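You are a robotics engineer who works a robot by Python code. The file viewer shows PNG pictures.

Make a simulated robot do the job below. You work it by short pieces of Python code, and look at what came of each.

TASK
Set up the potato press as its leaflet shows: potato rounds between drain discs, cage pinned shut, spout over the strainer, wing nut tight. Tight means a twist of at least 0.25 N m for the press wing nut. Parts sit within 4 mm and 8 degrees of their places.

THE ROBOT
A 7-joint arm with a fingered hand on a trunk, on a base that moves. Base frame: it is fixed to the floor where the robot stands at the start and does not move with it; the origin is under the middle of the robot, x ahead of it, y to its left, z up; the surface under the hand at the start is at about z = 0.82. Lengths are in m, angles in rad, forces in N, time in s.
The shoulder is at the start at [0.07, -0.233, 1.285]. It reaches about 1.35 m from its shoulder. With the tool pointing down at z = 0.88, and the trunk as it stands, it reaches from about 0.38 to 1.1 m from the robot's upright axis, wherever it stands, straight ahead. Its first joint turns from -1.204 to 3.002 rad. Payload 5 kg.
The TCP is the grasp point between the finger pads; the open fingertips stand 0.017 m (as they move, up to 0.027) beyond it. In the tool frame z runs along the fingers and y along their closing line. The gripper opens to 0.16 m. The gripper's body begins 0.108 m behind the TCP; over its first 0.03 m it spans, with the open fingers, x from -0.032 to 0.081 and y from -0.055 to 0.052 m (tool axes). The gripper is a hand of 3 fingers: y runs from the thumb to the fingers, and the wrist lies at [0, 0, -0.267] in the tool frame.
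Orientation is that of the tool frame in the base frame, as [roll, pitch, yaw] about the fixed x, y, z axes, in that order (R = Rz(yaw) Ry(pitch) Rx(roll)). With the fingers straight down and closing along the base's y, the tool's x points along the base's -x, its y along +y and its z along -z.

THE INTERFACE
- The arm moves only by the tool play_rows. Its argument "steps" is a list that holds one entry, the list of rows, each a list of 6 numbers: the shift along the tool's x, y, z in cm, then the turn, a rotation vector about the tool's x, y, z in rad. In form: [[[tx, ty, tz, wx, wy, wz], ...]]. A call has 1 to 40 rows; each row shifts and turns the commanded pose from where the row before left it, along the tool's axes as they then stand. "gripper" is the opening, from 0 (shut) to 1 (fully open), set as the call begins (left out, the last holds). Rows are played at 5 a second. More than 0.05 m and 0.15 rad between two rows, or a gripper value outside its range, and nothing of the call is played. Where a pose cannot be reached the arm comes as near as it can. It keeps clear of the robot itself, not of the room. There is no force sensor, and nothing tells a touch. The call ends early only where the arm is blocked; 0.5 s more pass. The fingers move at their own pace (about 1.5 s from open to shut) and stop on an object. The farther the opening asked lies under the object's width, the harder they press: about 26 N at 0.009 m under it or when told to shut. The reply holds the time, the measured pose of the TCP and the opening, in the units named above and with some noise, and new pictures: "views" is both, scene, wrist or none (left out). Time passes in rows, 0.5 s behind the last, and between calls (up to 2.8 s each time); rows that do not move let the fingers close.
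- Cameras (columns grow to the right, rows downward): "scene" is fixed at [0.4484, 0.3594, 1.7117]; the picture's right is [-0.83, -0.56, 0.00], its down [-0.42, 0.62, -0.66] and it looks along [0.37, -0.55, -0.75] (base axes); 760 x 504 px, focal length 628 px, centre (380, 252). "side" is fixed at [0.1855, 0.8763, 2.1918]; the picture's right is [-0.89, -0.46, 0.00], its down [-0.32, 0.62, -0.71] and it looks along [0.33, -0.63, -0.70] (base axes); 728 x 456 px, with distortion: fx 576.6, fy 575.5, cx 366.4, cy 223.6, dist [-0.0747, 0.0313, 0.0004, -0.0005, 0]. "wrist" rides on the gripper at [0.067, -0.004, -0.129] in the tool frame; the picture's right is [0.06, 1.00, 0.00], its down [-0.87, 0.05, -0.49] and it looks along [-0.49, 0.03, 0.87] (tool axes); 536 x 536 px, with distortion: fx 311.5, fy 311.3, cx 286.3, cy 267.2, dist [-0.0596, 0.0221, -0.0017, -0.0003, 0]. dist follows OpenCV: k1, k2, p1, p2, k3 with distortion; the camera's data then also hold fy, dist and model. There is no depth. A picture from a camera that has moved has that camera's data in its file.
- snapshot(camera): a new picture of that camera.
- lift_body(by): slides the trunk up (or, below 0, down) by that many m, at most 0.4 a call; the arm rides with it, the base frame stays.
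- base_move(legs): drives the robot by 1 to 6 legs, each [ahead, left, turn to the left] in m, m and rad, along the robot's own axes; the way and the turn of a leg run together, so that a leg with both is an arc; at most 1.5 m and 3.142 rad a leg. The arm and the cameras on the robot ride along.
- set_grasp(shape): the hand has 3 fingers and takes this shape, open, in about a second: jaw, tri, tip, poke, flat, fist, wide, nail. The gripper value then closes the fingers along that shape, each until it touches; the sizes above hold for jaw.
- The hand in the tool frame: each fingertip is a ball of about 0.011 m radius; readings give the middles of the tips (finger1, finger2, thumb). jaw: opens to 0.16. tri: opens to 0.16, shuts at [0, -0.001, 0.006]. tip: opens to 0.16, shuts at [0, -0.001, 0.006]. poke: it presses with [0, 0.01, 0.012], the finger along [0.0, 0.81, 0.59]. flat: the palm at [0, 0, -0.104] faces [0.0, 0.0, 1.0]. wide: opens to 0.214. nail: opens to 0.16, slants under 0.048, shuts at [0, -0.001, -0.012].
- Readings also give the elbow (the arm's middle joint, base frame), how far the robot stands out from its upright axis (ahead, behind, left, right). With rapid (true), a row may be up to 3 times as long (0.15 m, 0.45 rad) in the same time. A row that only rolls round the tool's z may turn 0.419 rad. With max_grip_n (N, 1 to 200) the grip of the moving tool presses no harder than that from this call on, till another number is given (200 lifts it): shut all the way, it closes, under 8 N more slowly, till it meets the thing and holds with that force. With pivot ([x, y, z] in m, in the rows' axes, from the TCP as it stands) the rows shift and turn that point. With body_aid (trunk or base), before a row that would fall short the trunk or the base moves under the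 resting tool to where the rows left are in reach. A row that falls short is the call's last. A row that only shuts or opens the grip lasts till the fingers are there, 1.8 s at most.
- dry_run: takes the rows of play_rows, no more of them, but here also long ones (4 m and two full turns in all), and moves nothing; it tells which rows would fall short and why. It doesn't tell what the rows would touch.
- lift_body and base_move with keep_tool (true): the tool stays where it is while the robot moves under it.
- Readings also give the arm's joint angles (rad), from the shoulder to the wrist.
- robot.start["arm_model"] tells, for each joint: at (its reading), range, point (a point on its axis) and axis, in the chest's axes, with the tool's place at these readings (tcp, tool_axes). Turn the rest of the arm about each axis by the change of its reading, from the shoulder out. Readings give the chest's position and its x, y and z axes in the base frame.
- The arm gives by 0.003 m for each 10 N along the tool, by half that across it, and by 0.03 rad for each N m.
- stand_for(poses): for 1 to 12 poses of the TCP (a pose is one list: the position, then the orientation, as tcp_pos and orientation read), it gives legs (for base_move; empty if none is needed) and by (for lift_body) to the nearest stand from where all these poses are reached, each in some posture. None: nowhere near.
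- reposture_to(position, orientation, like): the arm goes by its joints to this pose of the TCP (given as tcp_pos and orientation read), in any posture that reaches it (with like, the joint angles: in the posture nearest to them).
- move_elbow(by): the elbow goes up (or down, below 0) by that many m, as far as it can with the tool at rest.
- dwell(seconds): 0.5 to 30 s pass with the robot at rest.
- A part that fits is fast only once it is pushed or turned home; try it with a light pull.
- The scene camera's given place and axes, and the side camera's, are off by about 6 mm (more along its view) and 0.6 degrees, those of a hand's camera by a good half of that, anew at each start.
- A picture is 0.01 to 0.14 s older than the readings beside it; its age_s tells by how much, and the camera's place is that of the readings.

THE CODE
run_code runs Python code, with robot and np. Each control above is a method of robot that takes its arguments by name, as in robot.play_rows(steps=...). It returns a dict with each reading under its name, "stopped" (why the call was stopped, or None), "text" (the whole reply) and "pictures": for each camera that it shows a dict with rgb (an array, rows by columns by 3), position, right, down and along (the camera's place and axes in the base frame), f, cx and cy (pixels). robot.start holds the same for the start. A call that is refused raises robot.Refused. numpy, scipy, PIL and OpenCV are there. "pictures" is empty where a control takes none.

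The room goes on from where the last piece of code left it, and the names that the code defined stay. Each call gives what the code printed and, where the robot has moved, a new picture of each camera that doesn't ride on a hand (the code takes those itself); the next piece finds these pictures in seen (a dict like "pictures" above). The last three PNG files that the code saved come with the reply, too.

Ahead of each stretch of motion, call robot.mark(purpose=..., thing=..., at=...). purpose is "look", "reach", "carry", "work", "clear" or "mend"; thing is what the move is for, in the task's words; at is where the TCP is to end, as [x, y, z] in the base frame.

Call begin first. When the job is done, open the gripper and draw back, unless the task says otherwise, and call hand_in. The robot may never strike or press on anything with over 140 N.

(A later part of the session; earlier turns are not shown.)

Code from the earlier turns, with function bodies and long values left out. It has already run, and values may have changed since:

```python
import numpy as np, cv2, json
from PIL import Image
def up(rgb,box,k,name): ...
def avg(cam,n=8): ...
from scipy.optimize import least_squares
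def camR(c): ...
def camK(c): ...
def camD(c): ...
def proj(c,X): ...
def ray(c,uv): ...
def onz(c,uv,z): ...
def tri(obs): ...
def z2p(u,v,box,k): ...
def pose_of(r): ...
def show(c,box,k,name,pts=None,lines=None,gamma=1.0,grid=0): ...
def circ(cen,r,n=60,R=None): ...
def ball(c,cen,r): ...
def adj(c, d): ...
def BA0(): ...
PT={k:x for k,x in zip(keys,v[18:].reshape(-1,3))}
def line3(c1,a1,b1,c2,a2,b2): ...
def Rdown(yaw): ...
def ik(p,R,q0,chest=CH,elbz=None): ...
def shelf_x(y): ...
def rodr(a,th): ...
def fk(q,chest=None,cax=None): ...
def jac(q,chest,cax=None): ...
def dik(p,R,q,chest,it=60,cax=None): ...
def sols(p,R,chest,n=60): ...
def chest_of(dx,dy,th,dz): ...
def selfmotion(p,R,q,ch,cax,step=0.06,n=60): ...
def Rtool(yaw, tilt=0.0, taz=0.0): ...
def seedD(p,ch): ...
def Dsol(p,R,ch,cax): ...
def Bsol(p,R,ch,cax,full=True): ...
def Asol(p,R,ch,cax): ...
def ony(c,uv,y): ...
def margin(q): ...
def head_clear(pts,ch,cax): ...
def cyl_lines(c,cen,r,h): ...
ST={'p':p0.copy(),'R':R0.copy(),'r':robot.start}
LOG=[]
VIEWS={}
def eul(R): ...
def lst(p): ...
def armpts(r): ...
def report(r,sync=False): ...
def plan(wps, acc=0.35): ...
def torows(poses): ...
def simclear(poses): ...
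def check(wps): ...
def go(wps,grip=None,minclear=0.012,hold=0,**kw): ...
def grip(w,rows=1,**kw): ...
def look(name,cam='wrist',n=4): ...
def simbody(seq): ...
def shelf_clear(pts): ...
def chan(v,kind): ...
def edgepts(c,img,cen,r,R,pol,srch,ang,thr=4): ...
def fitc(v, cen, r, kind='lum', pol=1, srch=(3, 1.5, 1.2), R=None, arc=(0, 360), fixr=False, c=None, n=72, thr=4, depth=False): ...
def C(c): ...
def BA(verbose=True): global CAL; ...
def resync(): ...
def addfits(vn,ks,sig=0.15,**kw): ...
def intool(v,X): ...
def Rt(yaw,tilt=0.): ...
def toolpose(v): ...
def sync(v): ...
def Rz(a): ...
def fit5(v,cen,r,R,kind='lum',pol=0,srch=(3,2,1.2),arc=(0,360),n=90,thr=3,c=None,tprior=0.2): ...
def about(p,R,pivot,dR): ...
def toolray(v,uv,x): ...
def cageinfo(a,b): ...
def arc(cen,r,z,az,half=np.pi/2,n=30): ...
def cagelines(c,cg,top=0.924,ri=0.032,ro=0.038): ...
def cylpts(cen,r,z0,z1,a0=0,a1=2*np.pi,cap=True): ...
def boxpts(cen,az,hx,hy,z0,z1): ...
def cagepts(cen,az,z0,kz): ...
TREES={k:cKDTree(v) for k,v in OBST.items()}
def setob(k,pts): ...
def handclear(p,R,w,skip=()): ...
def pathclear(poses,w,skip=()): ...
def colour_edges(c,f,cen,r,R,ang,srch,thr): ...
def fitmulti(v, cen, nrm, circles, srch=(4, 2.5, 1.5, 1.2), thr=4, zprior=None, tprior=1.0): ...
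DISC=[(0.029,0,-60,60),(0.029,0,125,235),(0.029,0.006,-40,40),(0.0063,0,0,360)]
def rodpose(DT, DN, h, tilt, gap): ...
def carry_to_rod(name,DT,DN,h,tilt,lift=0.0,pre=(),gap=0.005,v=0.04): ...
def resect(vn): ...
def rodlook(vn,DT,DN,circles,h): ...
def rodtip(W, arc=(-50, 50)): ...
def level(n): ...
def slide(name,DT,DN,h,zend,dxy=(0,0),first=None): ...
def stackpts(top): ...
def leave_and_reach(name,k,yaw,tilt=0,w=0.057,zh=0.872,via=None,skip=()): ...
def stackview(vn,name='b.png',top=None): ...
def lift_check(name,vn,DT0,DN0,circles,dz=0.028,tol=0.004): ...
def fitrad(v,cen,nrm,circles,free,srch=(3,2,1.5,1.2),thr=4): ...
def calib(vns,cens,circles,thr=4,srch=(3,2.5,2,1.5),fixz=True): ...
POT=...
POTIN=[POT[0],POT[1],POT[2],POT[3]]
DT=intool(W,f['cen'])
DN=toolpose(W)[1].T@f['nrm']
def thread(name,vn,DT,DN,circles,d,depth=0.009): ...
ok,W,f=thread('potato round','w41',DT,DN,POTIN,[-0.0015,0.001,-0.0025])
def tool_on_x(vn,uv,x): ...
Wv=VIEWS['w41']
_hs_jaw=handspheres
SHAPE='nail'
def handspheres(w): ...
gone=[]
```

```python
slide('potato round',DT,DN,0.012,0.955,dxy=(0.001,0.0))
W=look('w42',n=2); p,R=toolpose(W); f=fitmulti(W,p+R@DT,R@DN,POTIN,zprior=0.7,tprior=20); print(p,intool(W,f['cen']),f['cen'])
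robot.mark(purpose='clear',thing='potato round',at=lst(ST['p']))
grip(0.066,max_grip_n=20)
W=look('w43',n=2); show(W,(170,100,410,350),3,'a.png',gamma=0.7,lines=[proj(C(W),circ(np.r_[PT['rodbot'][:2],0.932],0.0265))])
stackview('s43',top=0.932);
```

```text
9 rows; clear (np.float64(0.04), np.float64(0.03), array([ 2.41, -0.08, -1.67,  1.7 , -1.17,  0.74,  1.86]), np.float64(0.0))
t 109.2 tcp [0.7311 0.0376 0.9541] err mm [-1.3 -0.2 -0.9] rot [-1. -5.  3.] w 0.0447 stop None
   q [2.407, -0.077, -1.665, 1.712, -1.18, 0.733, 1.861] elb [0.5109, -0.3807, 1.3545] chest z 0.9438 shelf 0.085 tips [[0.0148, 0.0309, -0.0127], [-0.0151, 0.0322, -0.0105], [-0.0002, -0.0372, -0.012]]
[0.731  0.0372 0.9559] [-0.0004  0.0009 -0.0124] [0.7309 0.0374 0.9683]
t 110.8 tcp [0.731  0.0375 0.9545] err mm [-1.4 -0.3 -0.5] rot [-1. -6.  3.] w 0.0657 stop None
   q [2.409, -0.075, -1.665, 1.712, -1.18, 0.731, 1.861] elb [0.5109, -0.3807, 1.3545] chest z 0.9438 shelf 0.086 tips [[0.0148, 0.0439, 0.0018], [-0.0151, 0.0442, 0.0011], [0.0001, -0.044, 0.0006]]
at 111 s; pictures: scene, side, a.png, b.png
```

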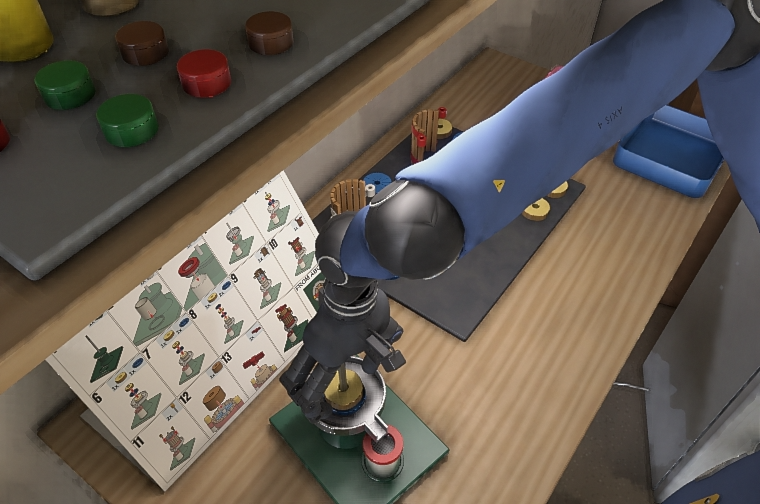

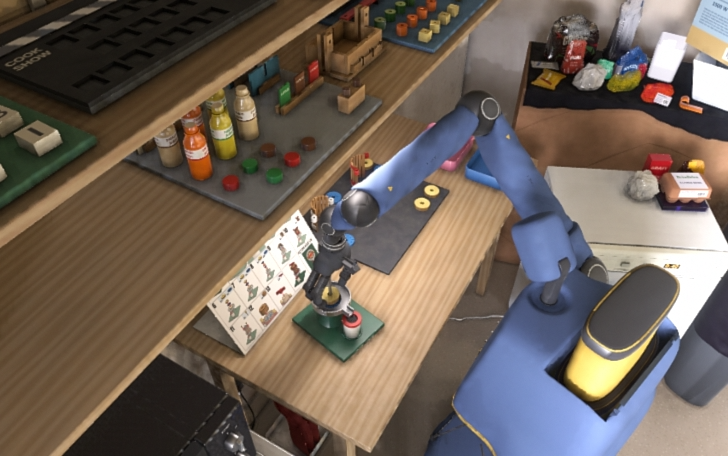

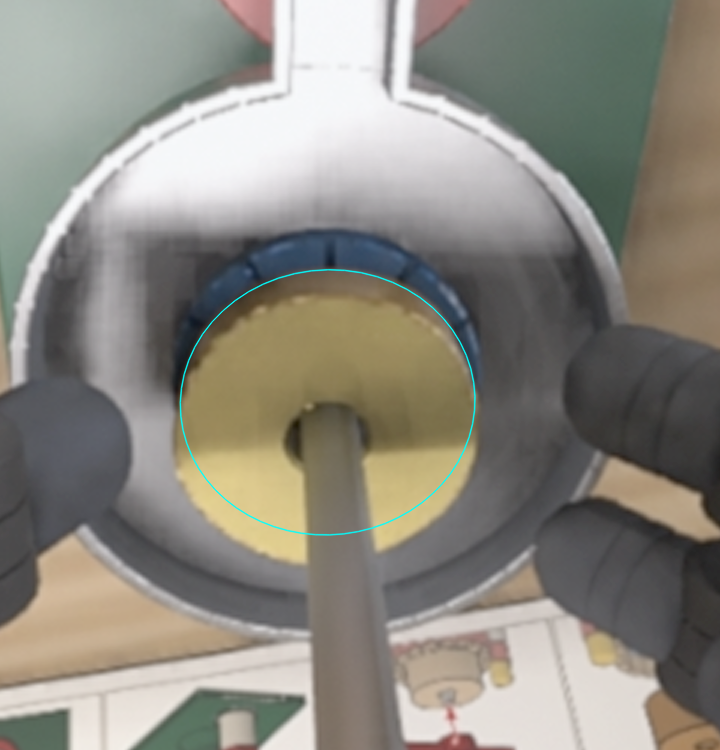

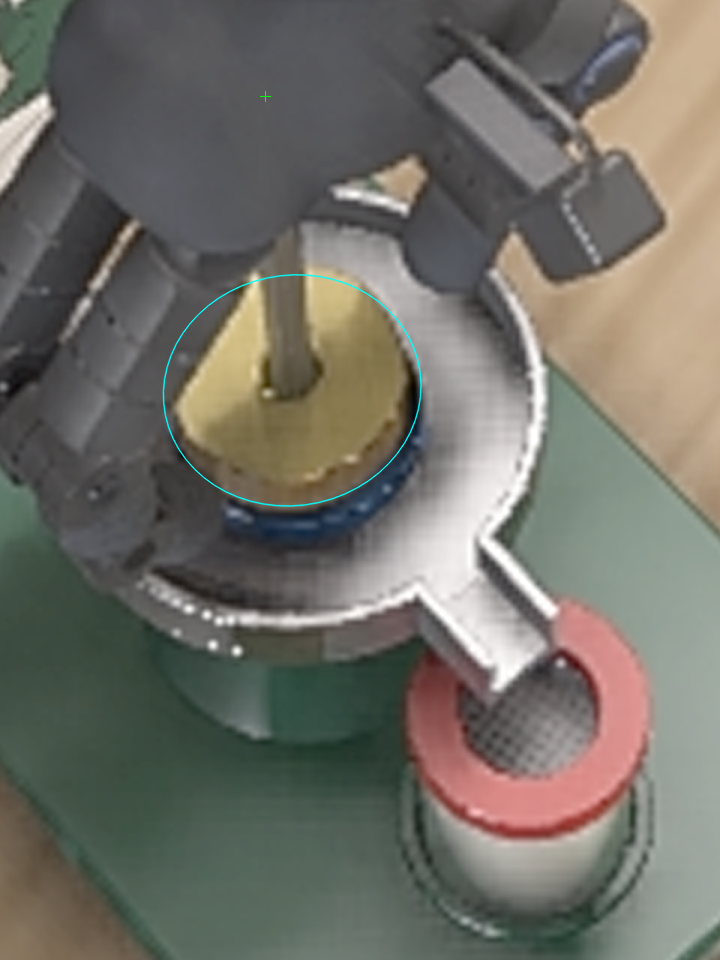

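```python
W=look('w43',n=4); c=C(W)
for z0 in [0.932,0.938,0.944]:
    f=fitmulti(W,np.r_[PT['rodbot'][:2],z0],[0,0,1],[(0.0262,0,-45,45),(0.0265,0,50,160),(0.0265,0,200,310)],zprior=0.01,tprior=200); print(z0,f['cen'],f['nrm'],f['n'],f['tot'])
L=[proj(c,circ(f['cen'],0.0265)),proj(c,circ(f['cen']-[0,0,0.012],0.027)),proj(c,circ(np.r_[PT['rodbot'][:2],0.920],0.029)),proj(c,circ(np.r_[PT['rodbot'][:2],0.914],0.029)),proj(c,circ(np.r_[PT['rodbot'][:2],0.929],0.056))]
a=show(W,(160,100,400,330),4,None,gamma=0.7,lines=L); Image.fromarray(a).save('a.png')
show(W,(210,160,350,300),7,'c.png',gamma=0.6)
S=look('s43','scene',8); cs=C(S)
L=[proj(cs,circ(f['cen'],0.0265)),proj(cs,circ(np.r_[PT['rodbot'][:2],0.920],0.029)),proj(cs,circ(np.r_[PT['rodbot'][:2],0.929],0.056))]
Image.fromarray(np.hstack([show(S,(310,355,390,440),9,None,gamma=0.6),show(S,(310,355,390,440),9,None,gamma=0.6,lines=L)])).save('b.png')
```

```text
0.932 [0.7302 0.0363 0.9373] [-0.0005  0.0009  1.    ] 27 36
0.938 [0.7329 0.0358 0.9406] [0.0092 0.0534 0.9985] 46 57
0.944 [0.7334 0.0353 0.9399] [0.0007 0.0019 1.    ] 38 52
at 111 s; pictures: a.png, c.png, b.png
```

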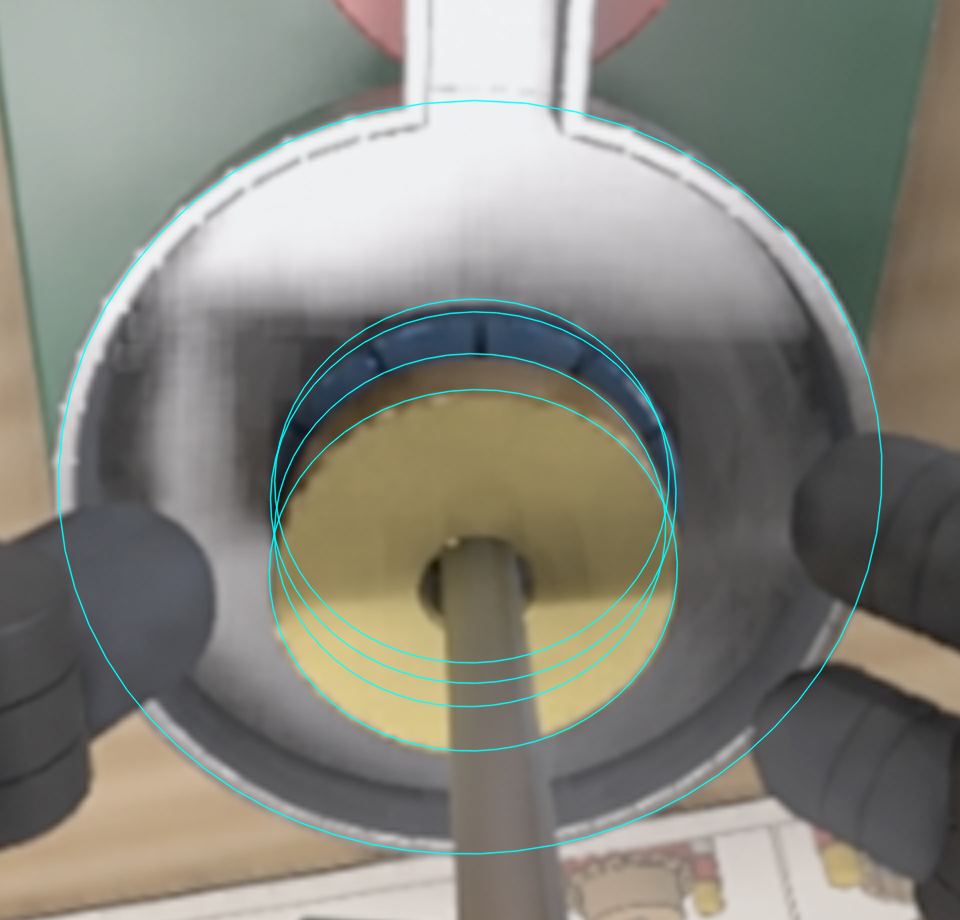

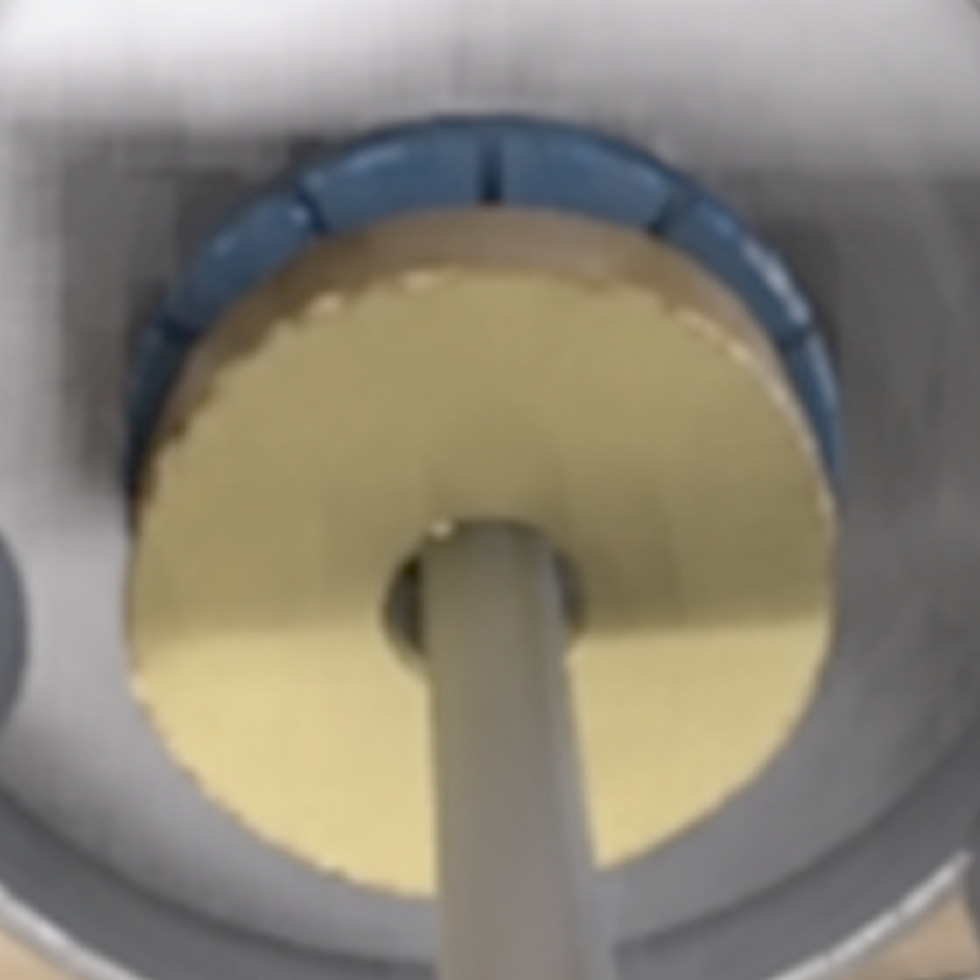

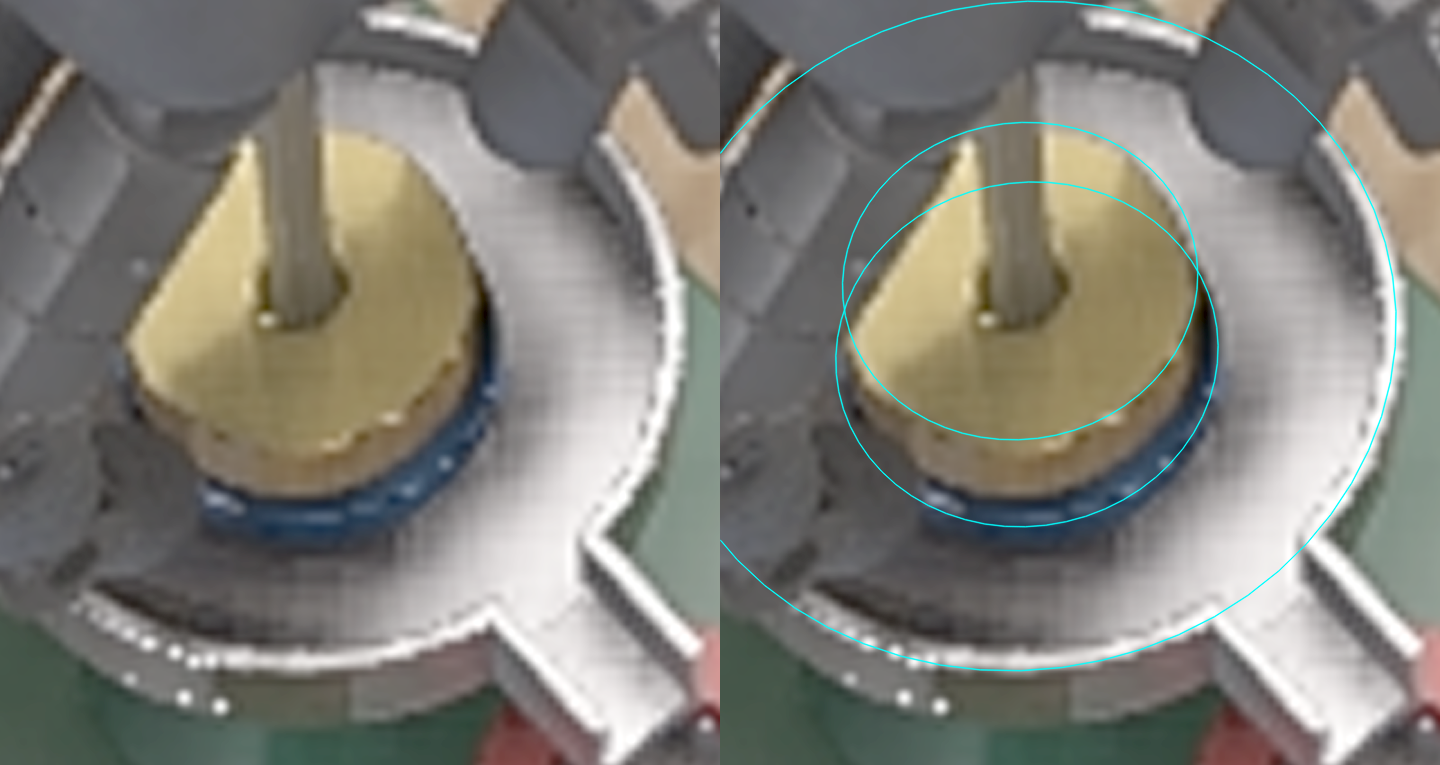

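```python
def fitviews(vns,cen,circ_by_view,srch=(3,2,1.5,1.2),thr=4):
    cen=np.array(cen,float)
    for sr in srch:
        D=[]
        for vn,circles in zip(vns,circ_by_view):
            v=VIEWS[vn]; c=C(v); x=c['position']-cen; x[2]=0; x/=np.linalg.norm(x); R=np.c_[x,np.cross([0,0,1],x),[0,0,1]]
            for r,h,a0,a1 in circles:
                ang=np.radians(np.arange(a0,a1,5)); E,N,ok=colour_edges(c,v['f32'],cen-R[:,2]*h,r,R,ang,sr*(1 if v['name']=='wrist' else 0.7),thr)
                D.append((c,(np.c_[r*np.cos(ang),r*np.sin(ang),-h+0*ang]@R.T)[ok],E[ok],N[ok]))
        res=lambda x:np.concatenate([((proj(c,cen+x*1e-3+P)-E)*N).sum(1) for c,P,E,N in D]+[x*0.01])
        s=least_squares(res,np.zeros(3),loss='cauchy',f_scale=0.4); cen=cen+s.x*1e-3
    return cen,round(float(np.median(np.abs(s.fun))),2),len(s.fun)
print('rim',fitviews(['w43','s43'],np.r_[PT['rodbot'][:2],0.929],[[(0.056,0,20,80),(0.056,0,280,340),(0.056,0,130,165),(0.056,0,200,220)],[(0.056,0,-50,15),(0.056,0,55,130)]]))
print('round',fitviews(['w43','s43'],[0.7335,0.036,0.938],[[(0.0260,0,-45,45),(0.0265,0,80,160),(0.0265,0,200,280)],[(0.026,0,-60,60),(0.0265,0,110,165)]]))
print('round bottom',fitviews(['w43','s43'],[0.7335,0.036,0.926],[[(0.027,0,-55,55)],[(0.027,0,-40,60)]]))
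print('disc bottom',fitviews(['w43','s43'],[0.732,0.036,0.915],[[(0.029,0,-55,55)],[(0.029,0,-40,60)]]))
cw=C(VIEWS['w43']); cs=C(VIEWS['s43']); print(cw['position'],cs['position'])
# centre of the round's hole in each view, on the rod's axis
for z in (0.932,0.934,0.936,0.938): print(z,proj(cw,np.r_[PT['rodbot'][:2],z]),proj(cs,np.r_[PT['rodbot'][:2],z]))
print(PT['rodbot'],PT['rodtop'])
```

```text
rim (array([0.7324, 0.0362, 0.9295]), 0.21, 50)
round (array([0.7334, 0.0353, 0.9396]), 0.35, 69)
round bottom (array([0.7356, 0.036 , 0.9221]), 0.26, 41)
disc bottom (array([0.7294, 0.0362, 0.9271]), 0.2, 38)
[0.6569 0.0465 1.0829] [0.4554 0.352  1.6937]
0.932 [[279.1391 237.2328]] [[343.2222 389.1347]]
0.934 [[279.2919 238.9204]] [[343.1544 388.4062]]
0.936 [[279.4479 240.6427]] [[343.0863 387.6751]]
0.938 [[279.6071 242.4009]] [[343.0181 386.9414]]
[0.7325 0.0363 0.9105] [0.7326 0.0362 1.0513]
at 111 s; pictures: none, as the robot has not moved
```

```python
FULL=[(0.029,0,60,160),(0.029,0,200,300),(0.029,0,-60,60)]
for pair in (['w41','s37'],['w40','s37']):
    print(pair,'disc',fitviews(pair,[0.7325,0.036,0.921],[[(0.029,0,70,160),(0.029,0,200,290)],[(0.029,0,70,160),(0.029,0,200,290)]]))
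    print('rim',fitviews(pair,np.r_[PT['rodbot'][:2],0.929],[[(0.056,0,20,140),(0.056,0,220,340)],[(0.056,0,-50,15),(0.056,0,55,300)]]))
S=VIEWS['s37']; cs=C(S); V=VIEWS['w41']; cw=C(V)
ims=[]
for v,c,box,k in [(S,cs,(310,355,390,440),8),(V,cw,(193,90,353,260),4)]:
    ims.append(show(v,box,k,None,gamma=0.7,lines=[proj(c,circ(np.r_[PT['rodbot'][:2],0.920],0.029)),proj(c,circ(np.r_[PT['rodbot'][:2],0.920],0.0063))]))
Image.fromarray(np.hstack(ims)).save('a.png')
Image.fromarray(np.hstack([show(S,(310,355,390,440),8,None,gamma=0.7),show(V,(193,90,353,260),4,None,gamma=0.7)])).save('b.png')
D=look('d43','side',8); u,v=proj(C(D),PT['rodbot'])[0]; show(D,(u-30,v-40,u+30,v+25),14,'c.png',gamma=0.7)
```

```text
['w41', 's37'] disc (array([0.7322, 0.036 , 0.922 ]), 0.2, 74)
rim (array([0.7324, 0.0359, 0.9279]), 0.23, 87)
['w40', 's37'] disc (array([0.7318, 0.0365, 0.9231]), 0.38, 71)
rim (array([0.7344, 0.036 , 0.9262]), 0.3, 89)
at 111 s; pictures: a.png, b.png, c.png
```

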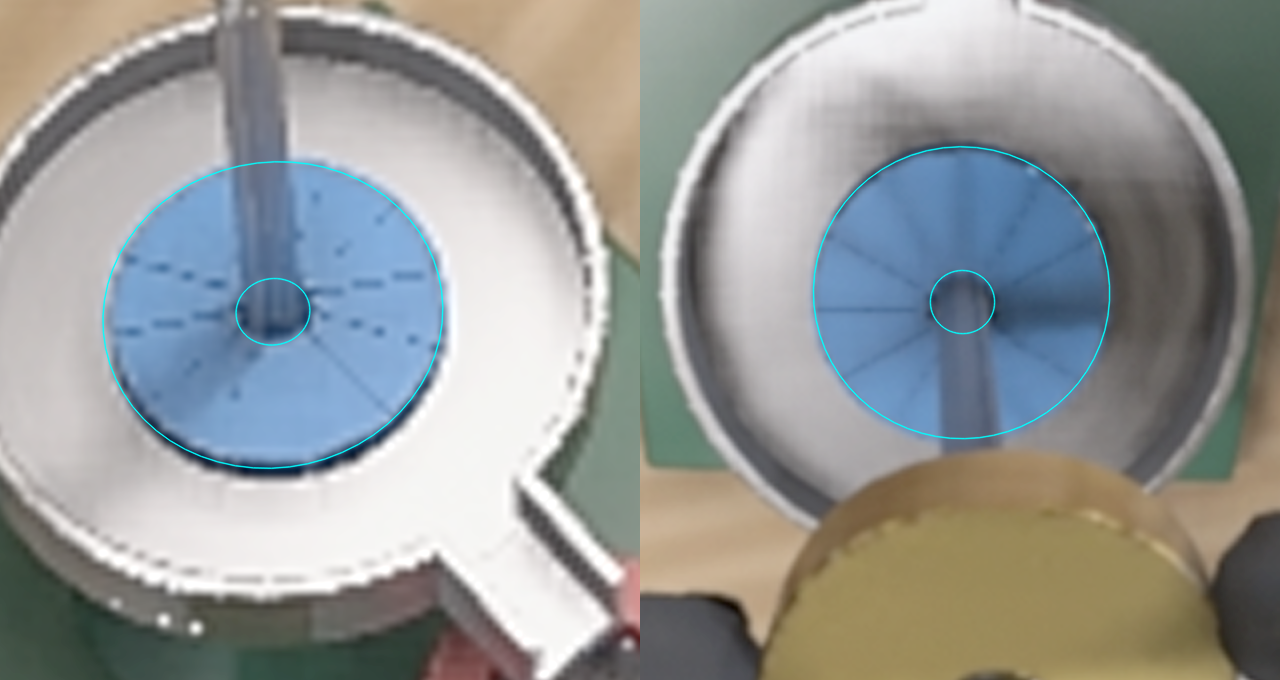

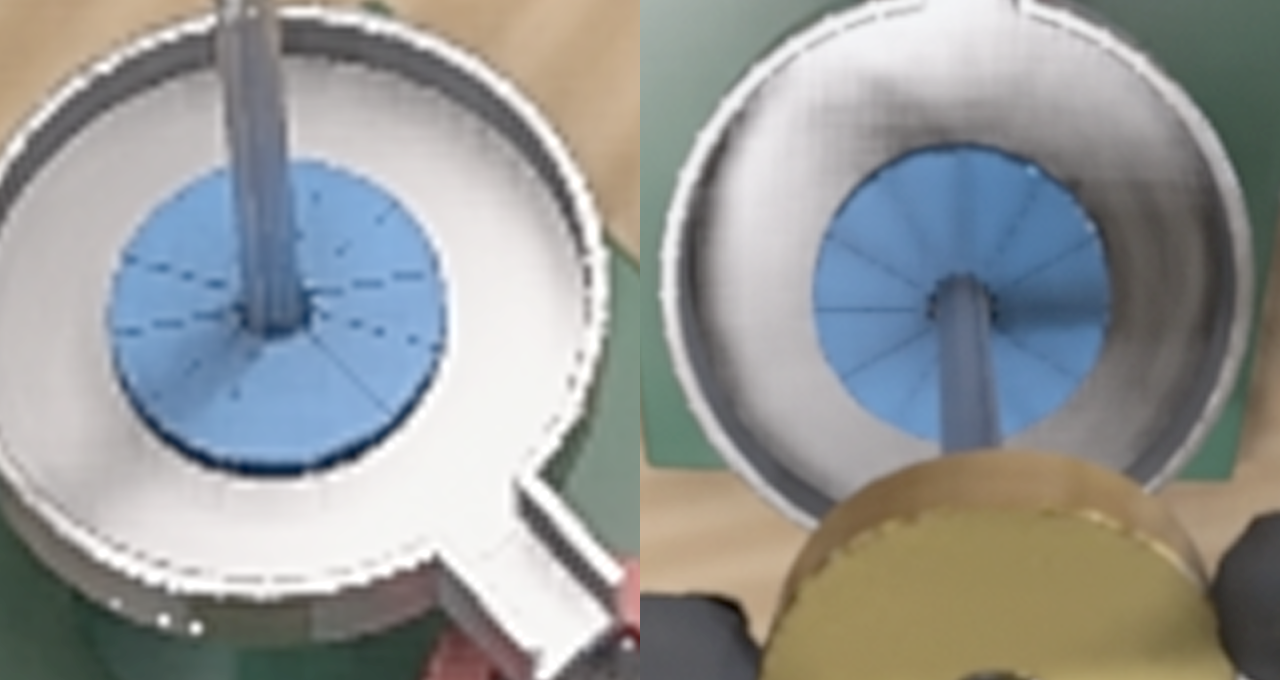

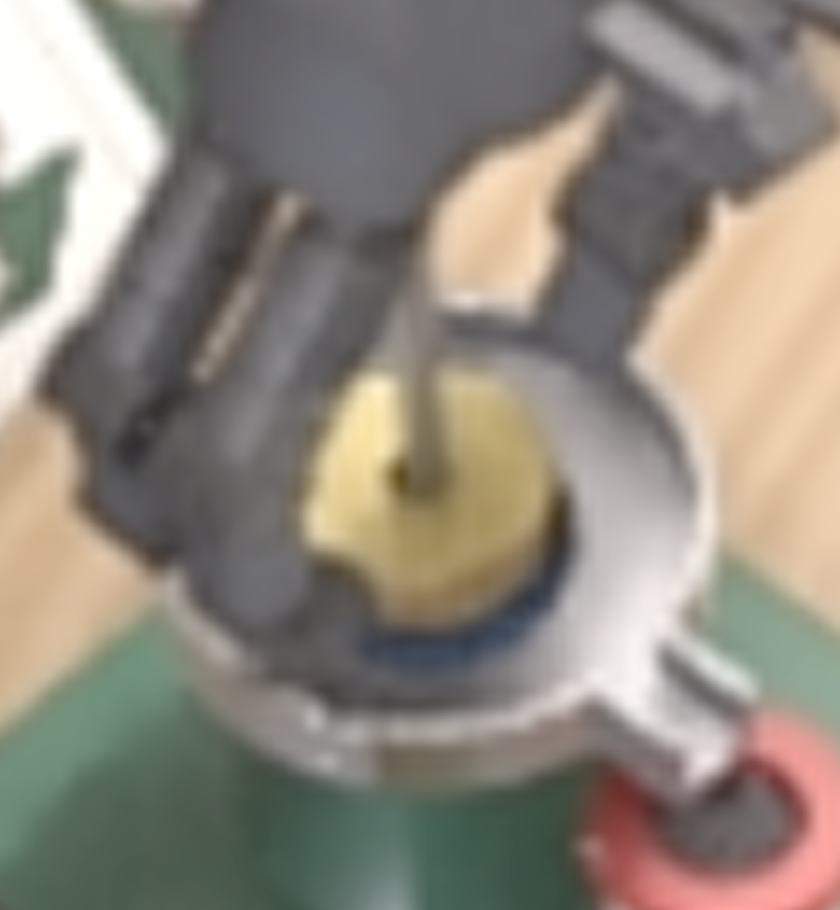

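```python
TOP=0.938; setob('stack',stackpts(TOP)); sync(VIEWS['w43'])
leave_and_reach('drain disc','disc4',-0.45,3,via=[([0.69,-0.10,0.97],Rt(-0.33,2),0.045,0.06)],skip=('disc4',))
def hoverlook(vn,k,circles):
    W=look(vn); c=C(W); p,R=toolpose(W); f=fitmulti(W,PT[k],[0,0,1],circles,zprior=3,tprior=200)
    print('tool',p,((p-ST['p'])*1000).round(1),'part off',((f['cen']-PT[k])*1000).round(1),f['rms'],f['n'],f['tot'])
    show(W,(0,60,536,460),2,'a.png',gamma=0.7,lines=f['L']); return W,f
DISCM=[(0.029,0,50,310),(0.029,0.006,-45,45),(0.0063,0,0,360)]
W,f=hoverlook('w44','disc4',DISCM)
```

```text
hand (0.0086, 'rod', 4)
16 rows; clear (np.float64(0.081), np.float64(0.081), array([ 2.29,  0.19, -1.96,  1.71, -1.23,  0.61,  1.61]), np.float64(0.0))
t 114.6 tcp [ 0.8434 -0.2457  0.8706] err mm [-1.   1.6 -1.4] rot [-1.  1. -1.] w 0.0567 stop None
   q [2.34, 0.166, -2.028, 1.726, -1.152, 0.646, 1.642] elb [0.4965, -0.521, 1.3222] chest z 0.9441 shelf 0.107 tips [[0.0155, 0.0389, -0.0045], [-0.0148, 0.0389, -0.0046], [-0.0001, -0.0403, -0.0062]]
tool [ 0.8437 -0.2467  0.8705] [-0.7  0.6 -1.5] part off [-0.2  0.2 -0.7] 0.19 96 107
at 115 s; pictures: scene, side, a.png
```

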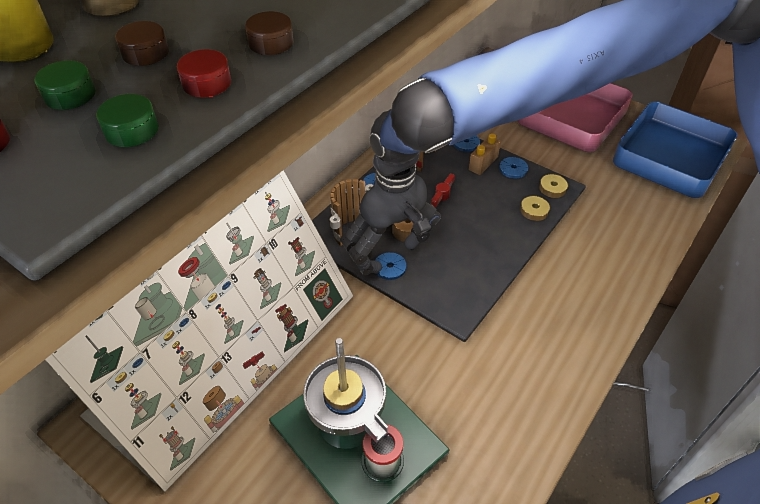

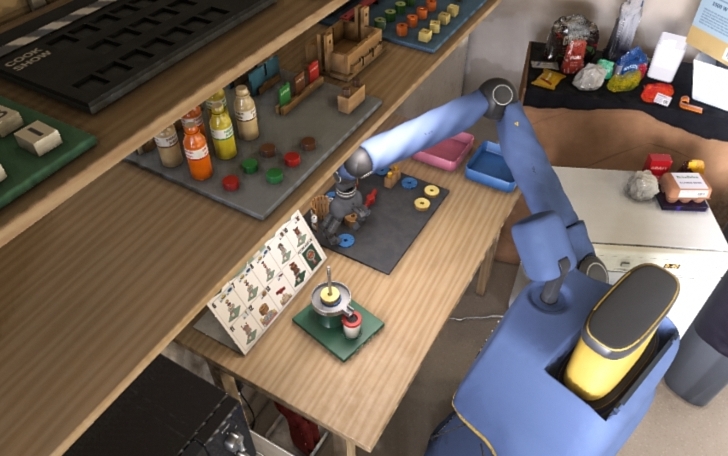

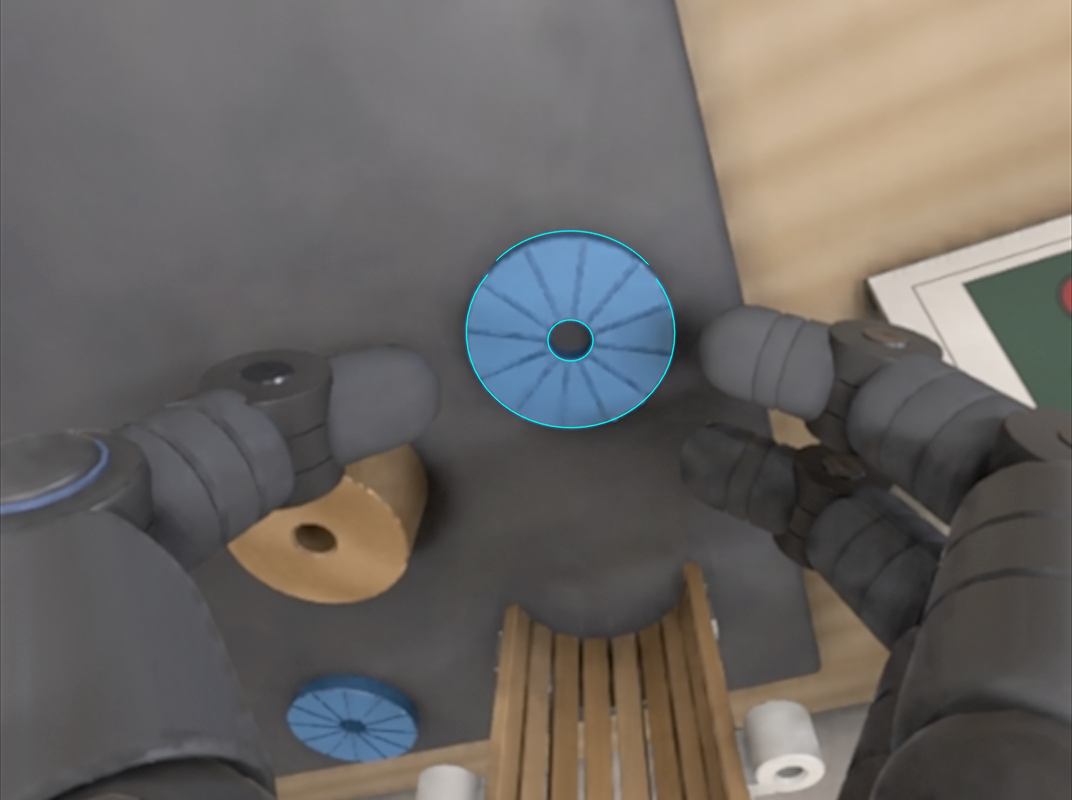

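```python
def pinch(name,k,vn,W,f,circles,zc,wclose,wexp):
    sync(W); Rg=ST['R'].copy(); cen=np.r_[f['cen'][:2],PT[k][2]]
    tgt=np.r_[cen[:2],zc]-Rg[:,1]*0.001
    robot.mark(purpose='reach',thing=name,at=lst(tgt))
    go([(tgt+[0,0,0.012],Rg,0.015),(tgt,Rg,0.006)])
    r=grip(wclose,rows=3,max_grip_n=5)
    W=look(vn,n=2); p,R=toolpose(W); g=fitmulti(W,cen,[0,0,1],circles,zprior=1,tprior=20)
    DT0=intool(W,g['cen']); DN0=R.T@g['nrm']; print('pinched',p,g['cen'],DT0,DN0,g['n'],g['tot'])
    show(W,(170,100,410,350),3,'c.png',gamma=0.7,lines=g['L'])
    return abs(r['width']-wexp)<0.003 and g['n']>0.55*g['tot'],DT0,DN0
ok,DT0,DN0=pinch('drain disc','disc4','w45',W,f,DISC,0.832,0.040,0.0495)
if ok:
    setob('disc4',None)
    ok,DT,DN=lift_check('drain disc','w46',DT0,DN0,DISC)
print(ok)
```

```text
5 rows; clear (np.float64(0.112), np.float64(0.112), array([ 2.29,  0.17, -2.04,  1.76, -1.12,  0.59,  1.67]), np.float64(0.0))
t 115.8 tcp [ 0.8454 -0.2464  0.8398] err mm [1.2 0.7 7.8] rot [-1.  3. -2.] w 0.0563 stop None
   q [2.302, 0.166, -2.039, 1.744, -1.127, 0.6, 1.665] elb [0.5096, -0.5261, 1.3058] chest z 0.9453 shelf 0.12 tips [[0.0149, 0.0388, -0.0062], [-0.0148, 0.0389, -0.0046], [0.0003, -0.0393, -0.0066]]
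t 116.9 tcp [ 0.8465 -0.2478  0.8339] err mm [ 2.3 -0.7  1.9] rot [-6.  2.  1.] w 0.048 stop None
   q [2.3, 0.162, -2.04, 1.749, -1.127, 0.595, 1.667] elb [0.5147, -0.5244, 1.3074] chest z 0.9449 shelf 0.121 tips [[0.0153, 0.0346, -0.0121], [-0.0152, 0.0338, -0.0119], [-0.0005, -0.0365, -0.0106]]
pinched [ 0.847  -0.2483  0.8336] [ 0.8469 -0.247   0.8382] [ 0.0004  0.0011 -0.0046] [-0.0521 -0.0115 -0.9986] 87 103
4 rows; clear (np.float64(0.112), np.float64(0.112), array([ 2.33,  0.17, -2.03,  1.74, -1.14,  0.63,  1.66]), np.float64(0.0))
t 118.1 tcp [ 0.847  -0.247   0.8604] err mm [2.8 0.1 0.4] rot [-1. -0. -1.] w 0.0485 stop None
   q [2.325, 0.166, -2.028, 1.728, -1.148, 0.627, 1.646] elb [0.503, -0.5249, 1.3149] chest z 0.945 shelf 0.112 tips [[0.0153, 0.0346, -0.0121], [-0.0143, 0.0339, -0.0109], [0.0, -0.0376, -0.0112]]
in tool [ 0.0006  0.0012 -0.0059] [-0.075   0.0284 -0.9968] 0.27 85 101 w 0.0485
True
at 118 s; pictures: scene, side, c.png
```

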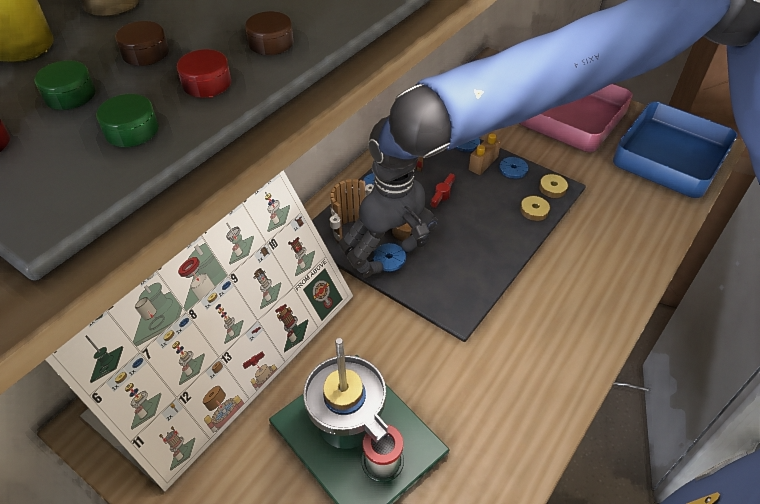

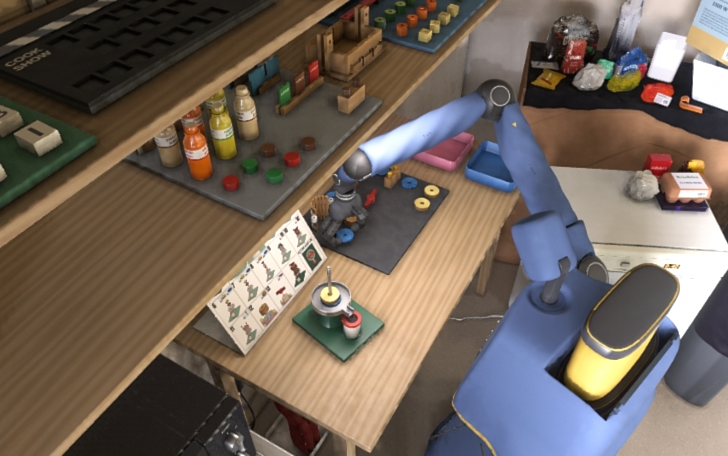

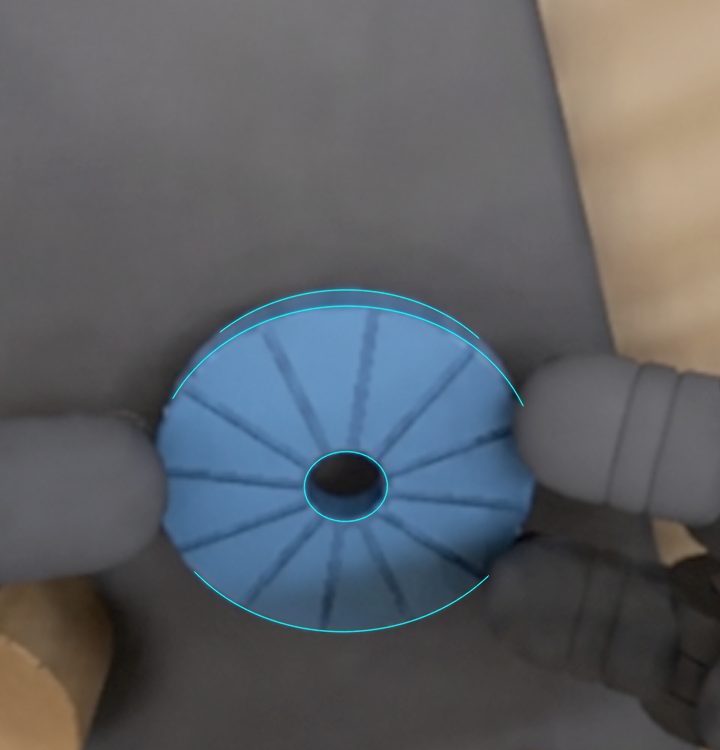

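```python
def carry_to_rod(name,DT,DN,h,tilt,off=(-0.03,-0.09,0.002),pre=(),gap=0.005,v=0.04,bias=(-0.0015,0.0005,0.0015)):
    hov,R=rodpose(DT,DN,h,tilt,gap); hov=hov+bias
    wps=list(pre)+[(hov+off,R,v,0.05),(hov+[0,0,0.005],R,0.022,0.004),(hov,R,0.004)]
    poses=plan(wps); pc=pathclear(poses[:-4],0.05,('rod',)); print('hand',pc)
    if pc[0]<0.002: raise RuntimeError('hand too near')
    robot.mark(purpose='carry',thing=name,at=lst(hov)); go(wps,hold=1)
sync(VIEWS['w46'])
carry_to_rod('drain disc',DT,DN,0.006,8,off=(0.0,-0.08,0.002),pre=[(ST['p']+[-0.012,0.005,0.045],ST['R'],0.03,0.03)])
W,f,hb=rodlook('w47',DT,DN,DISC,0.006); tip=rodtip(W)
if tip is not None: print('d',((tip-hb)*1000).round(1))
```

```text
hand (0.0232, 'leaflet', 0)
16 rows; clear (np.float64(0.027), np.float64(0.018), array([ 2.6 , -0.1 , -1.71,  1.6 , -1.21,  0.87,  1.75]), np.float64(0.0))
t 121.6 tcp [0.7316 0.0355 1.0574] err mm [-0.2  0.  -0.6] rot [ 1.  1. -6.] w 0.0401 stop None
   q [2.602, -0.096, -1.709, 1.606, -1.215, 0.867, 1.759] elb [0.431, -0.3357, 1.4147] chest z 0.9432 shelf 0.034 tips [[0.0153, 0.031, -0.011], [-0.0152, 0.0294, -0.0112], [-0.0002, -0.0315, -0.0127]]
tool [0.7321 0.0349 1.057 ] [ 0.2 -0.6 -1. ]
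part [0.731  0.0354 1.0626] [-0.0798  0.0716  0.9942] 0.31 28 39 in tool [ 0.0004  0.0004 -0.0056] was [ 0.0006  0.0012 -0.0059] 
underside - rod tip mm [-1.1 -1.2  5.3]
strainer off [ 0.7 -0.2  0. ] 52
tip off mm [-0.2  0.2  0. ] 18 0.22
d [ 0.9  1.4 -5.3]
at 122 s; pictures: scene, side, a.png, b.png
```

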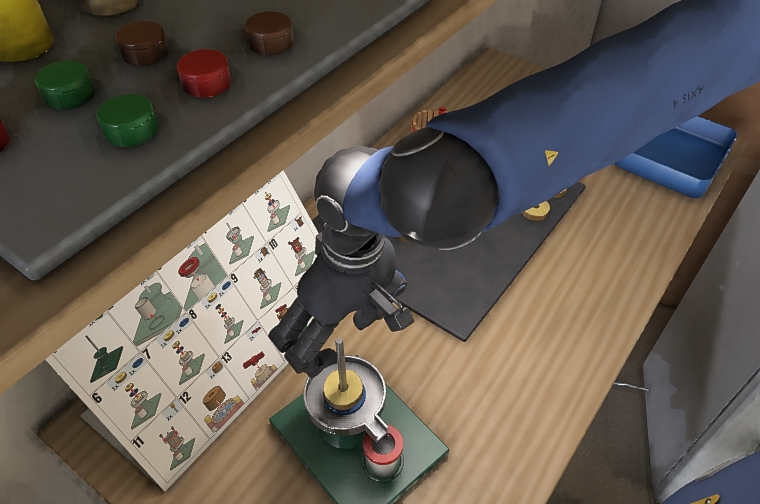

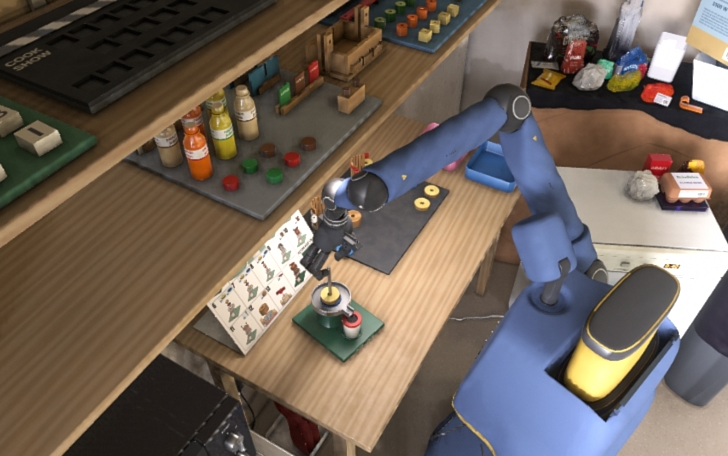

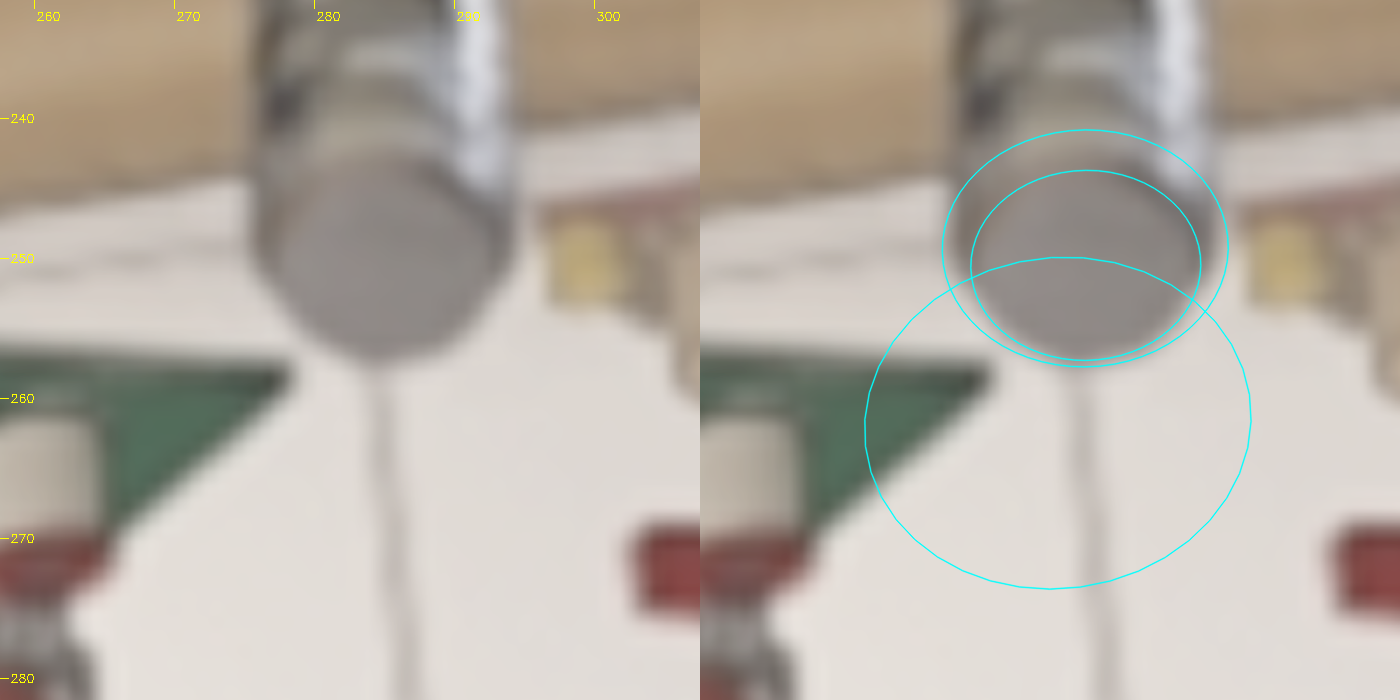

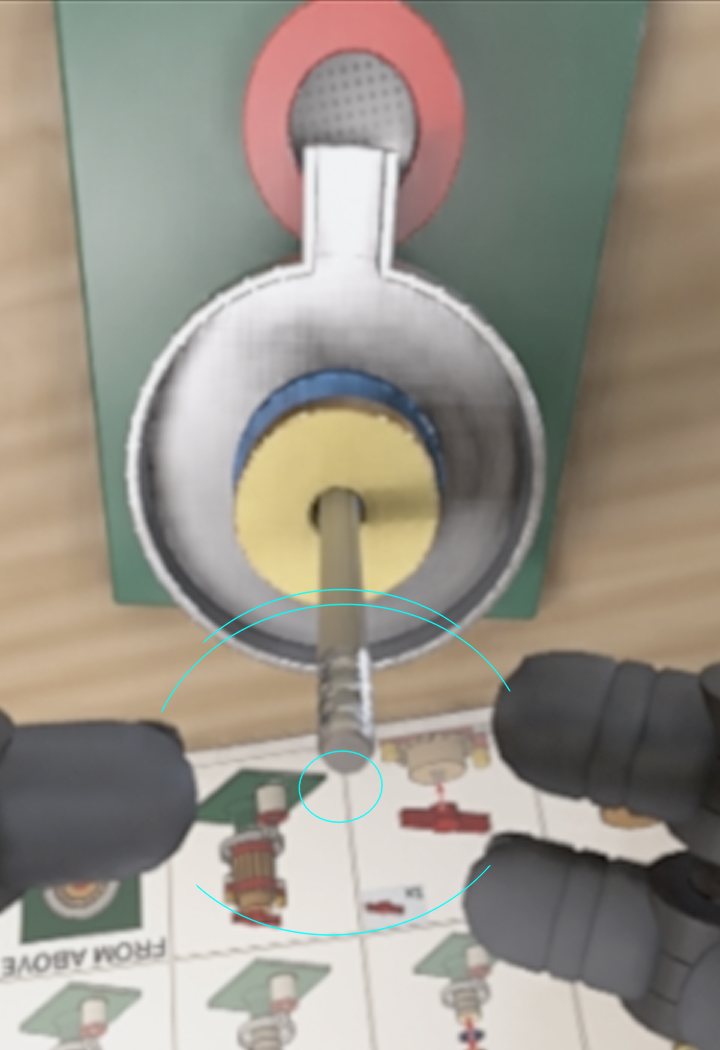

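```python
W=VIEWS['w47']; show(W,(0,0,536,536),1.8,'a.png',gamma=0.7)
S=look('s47','scene',6); show(S,(300,150,520,370),4,'b.png',gamma=0.7,pts=proj(C(S),PT['disc4']))
D=look('d47','side',8); show(D,(290,170,430,310),7,'c.png',gamma=0.7,lines=[proj(C(D),circ(PT['disc4'],0.029))])
```

```text
at 122 s; pictures: a.png, b.png, c.png
```

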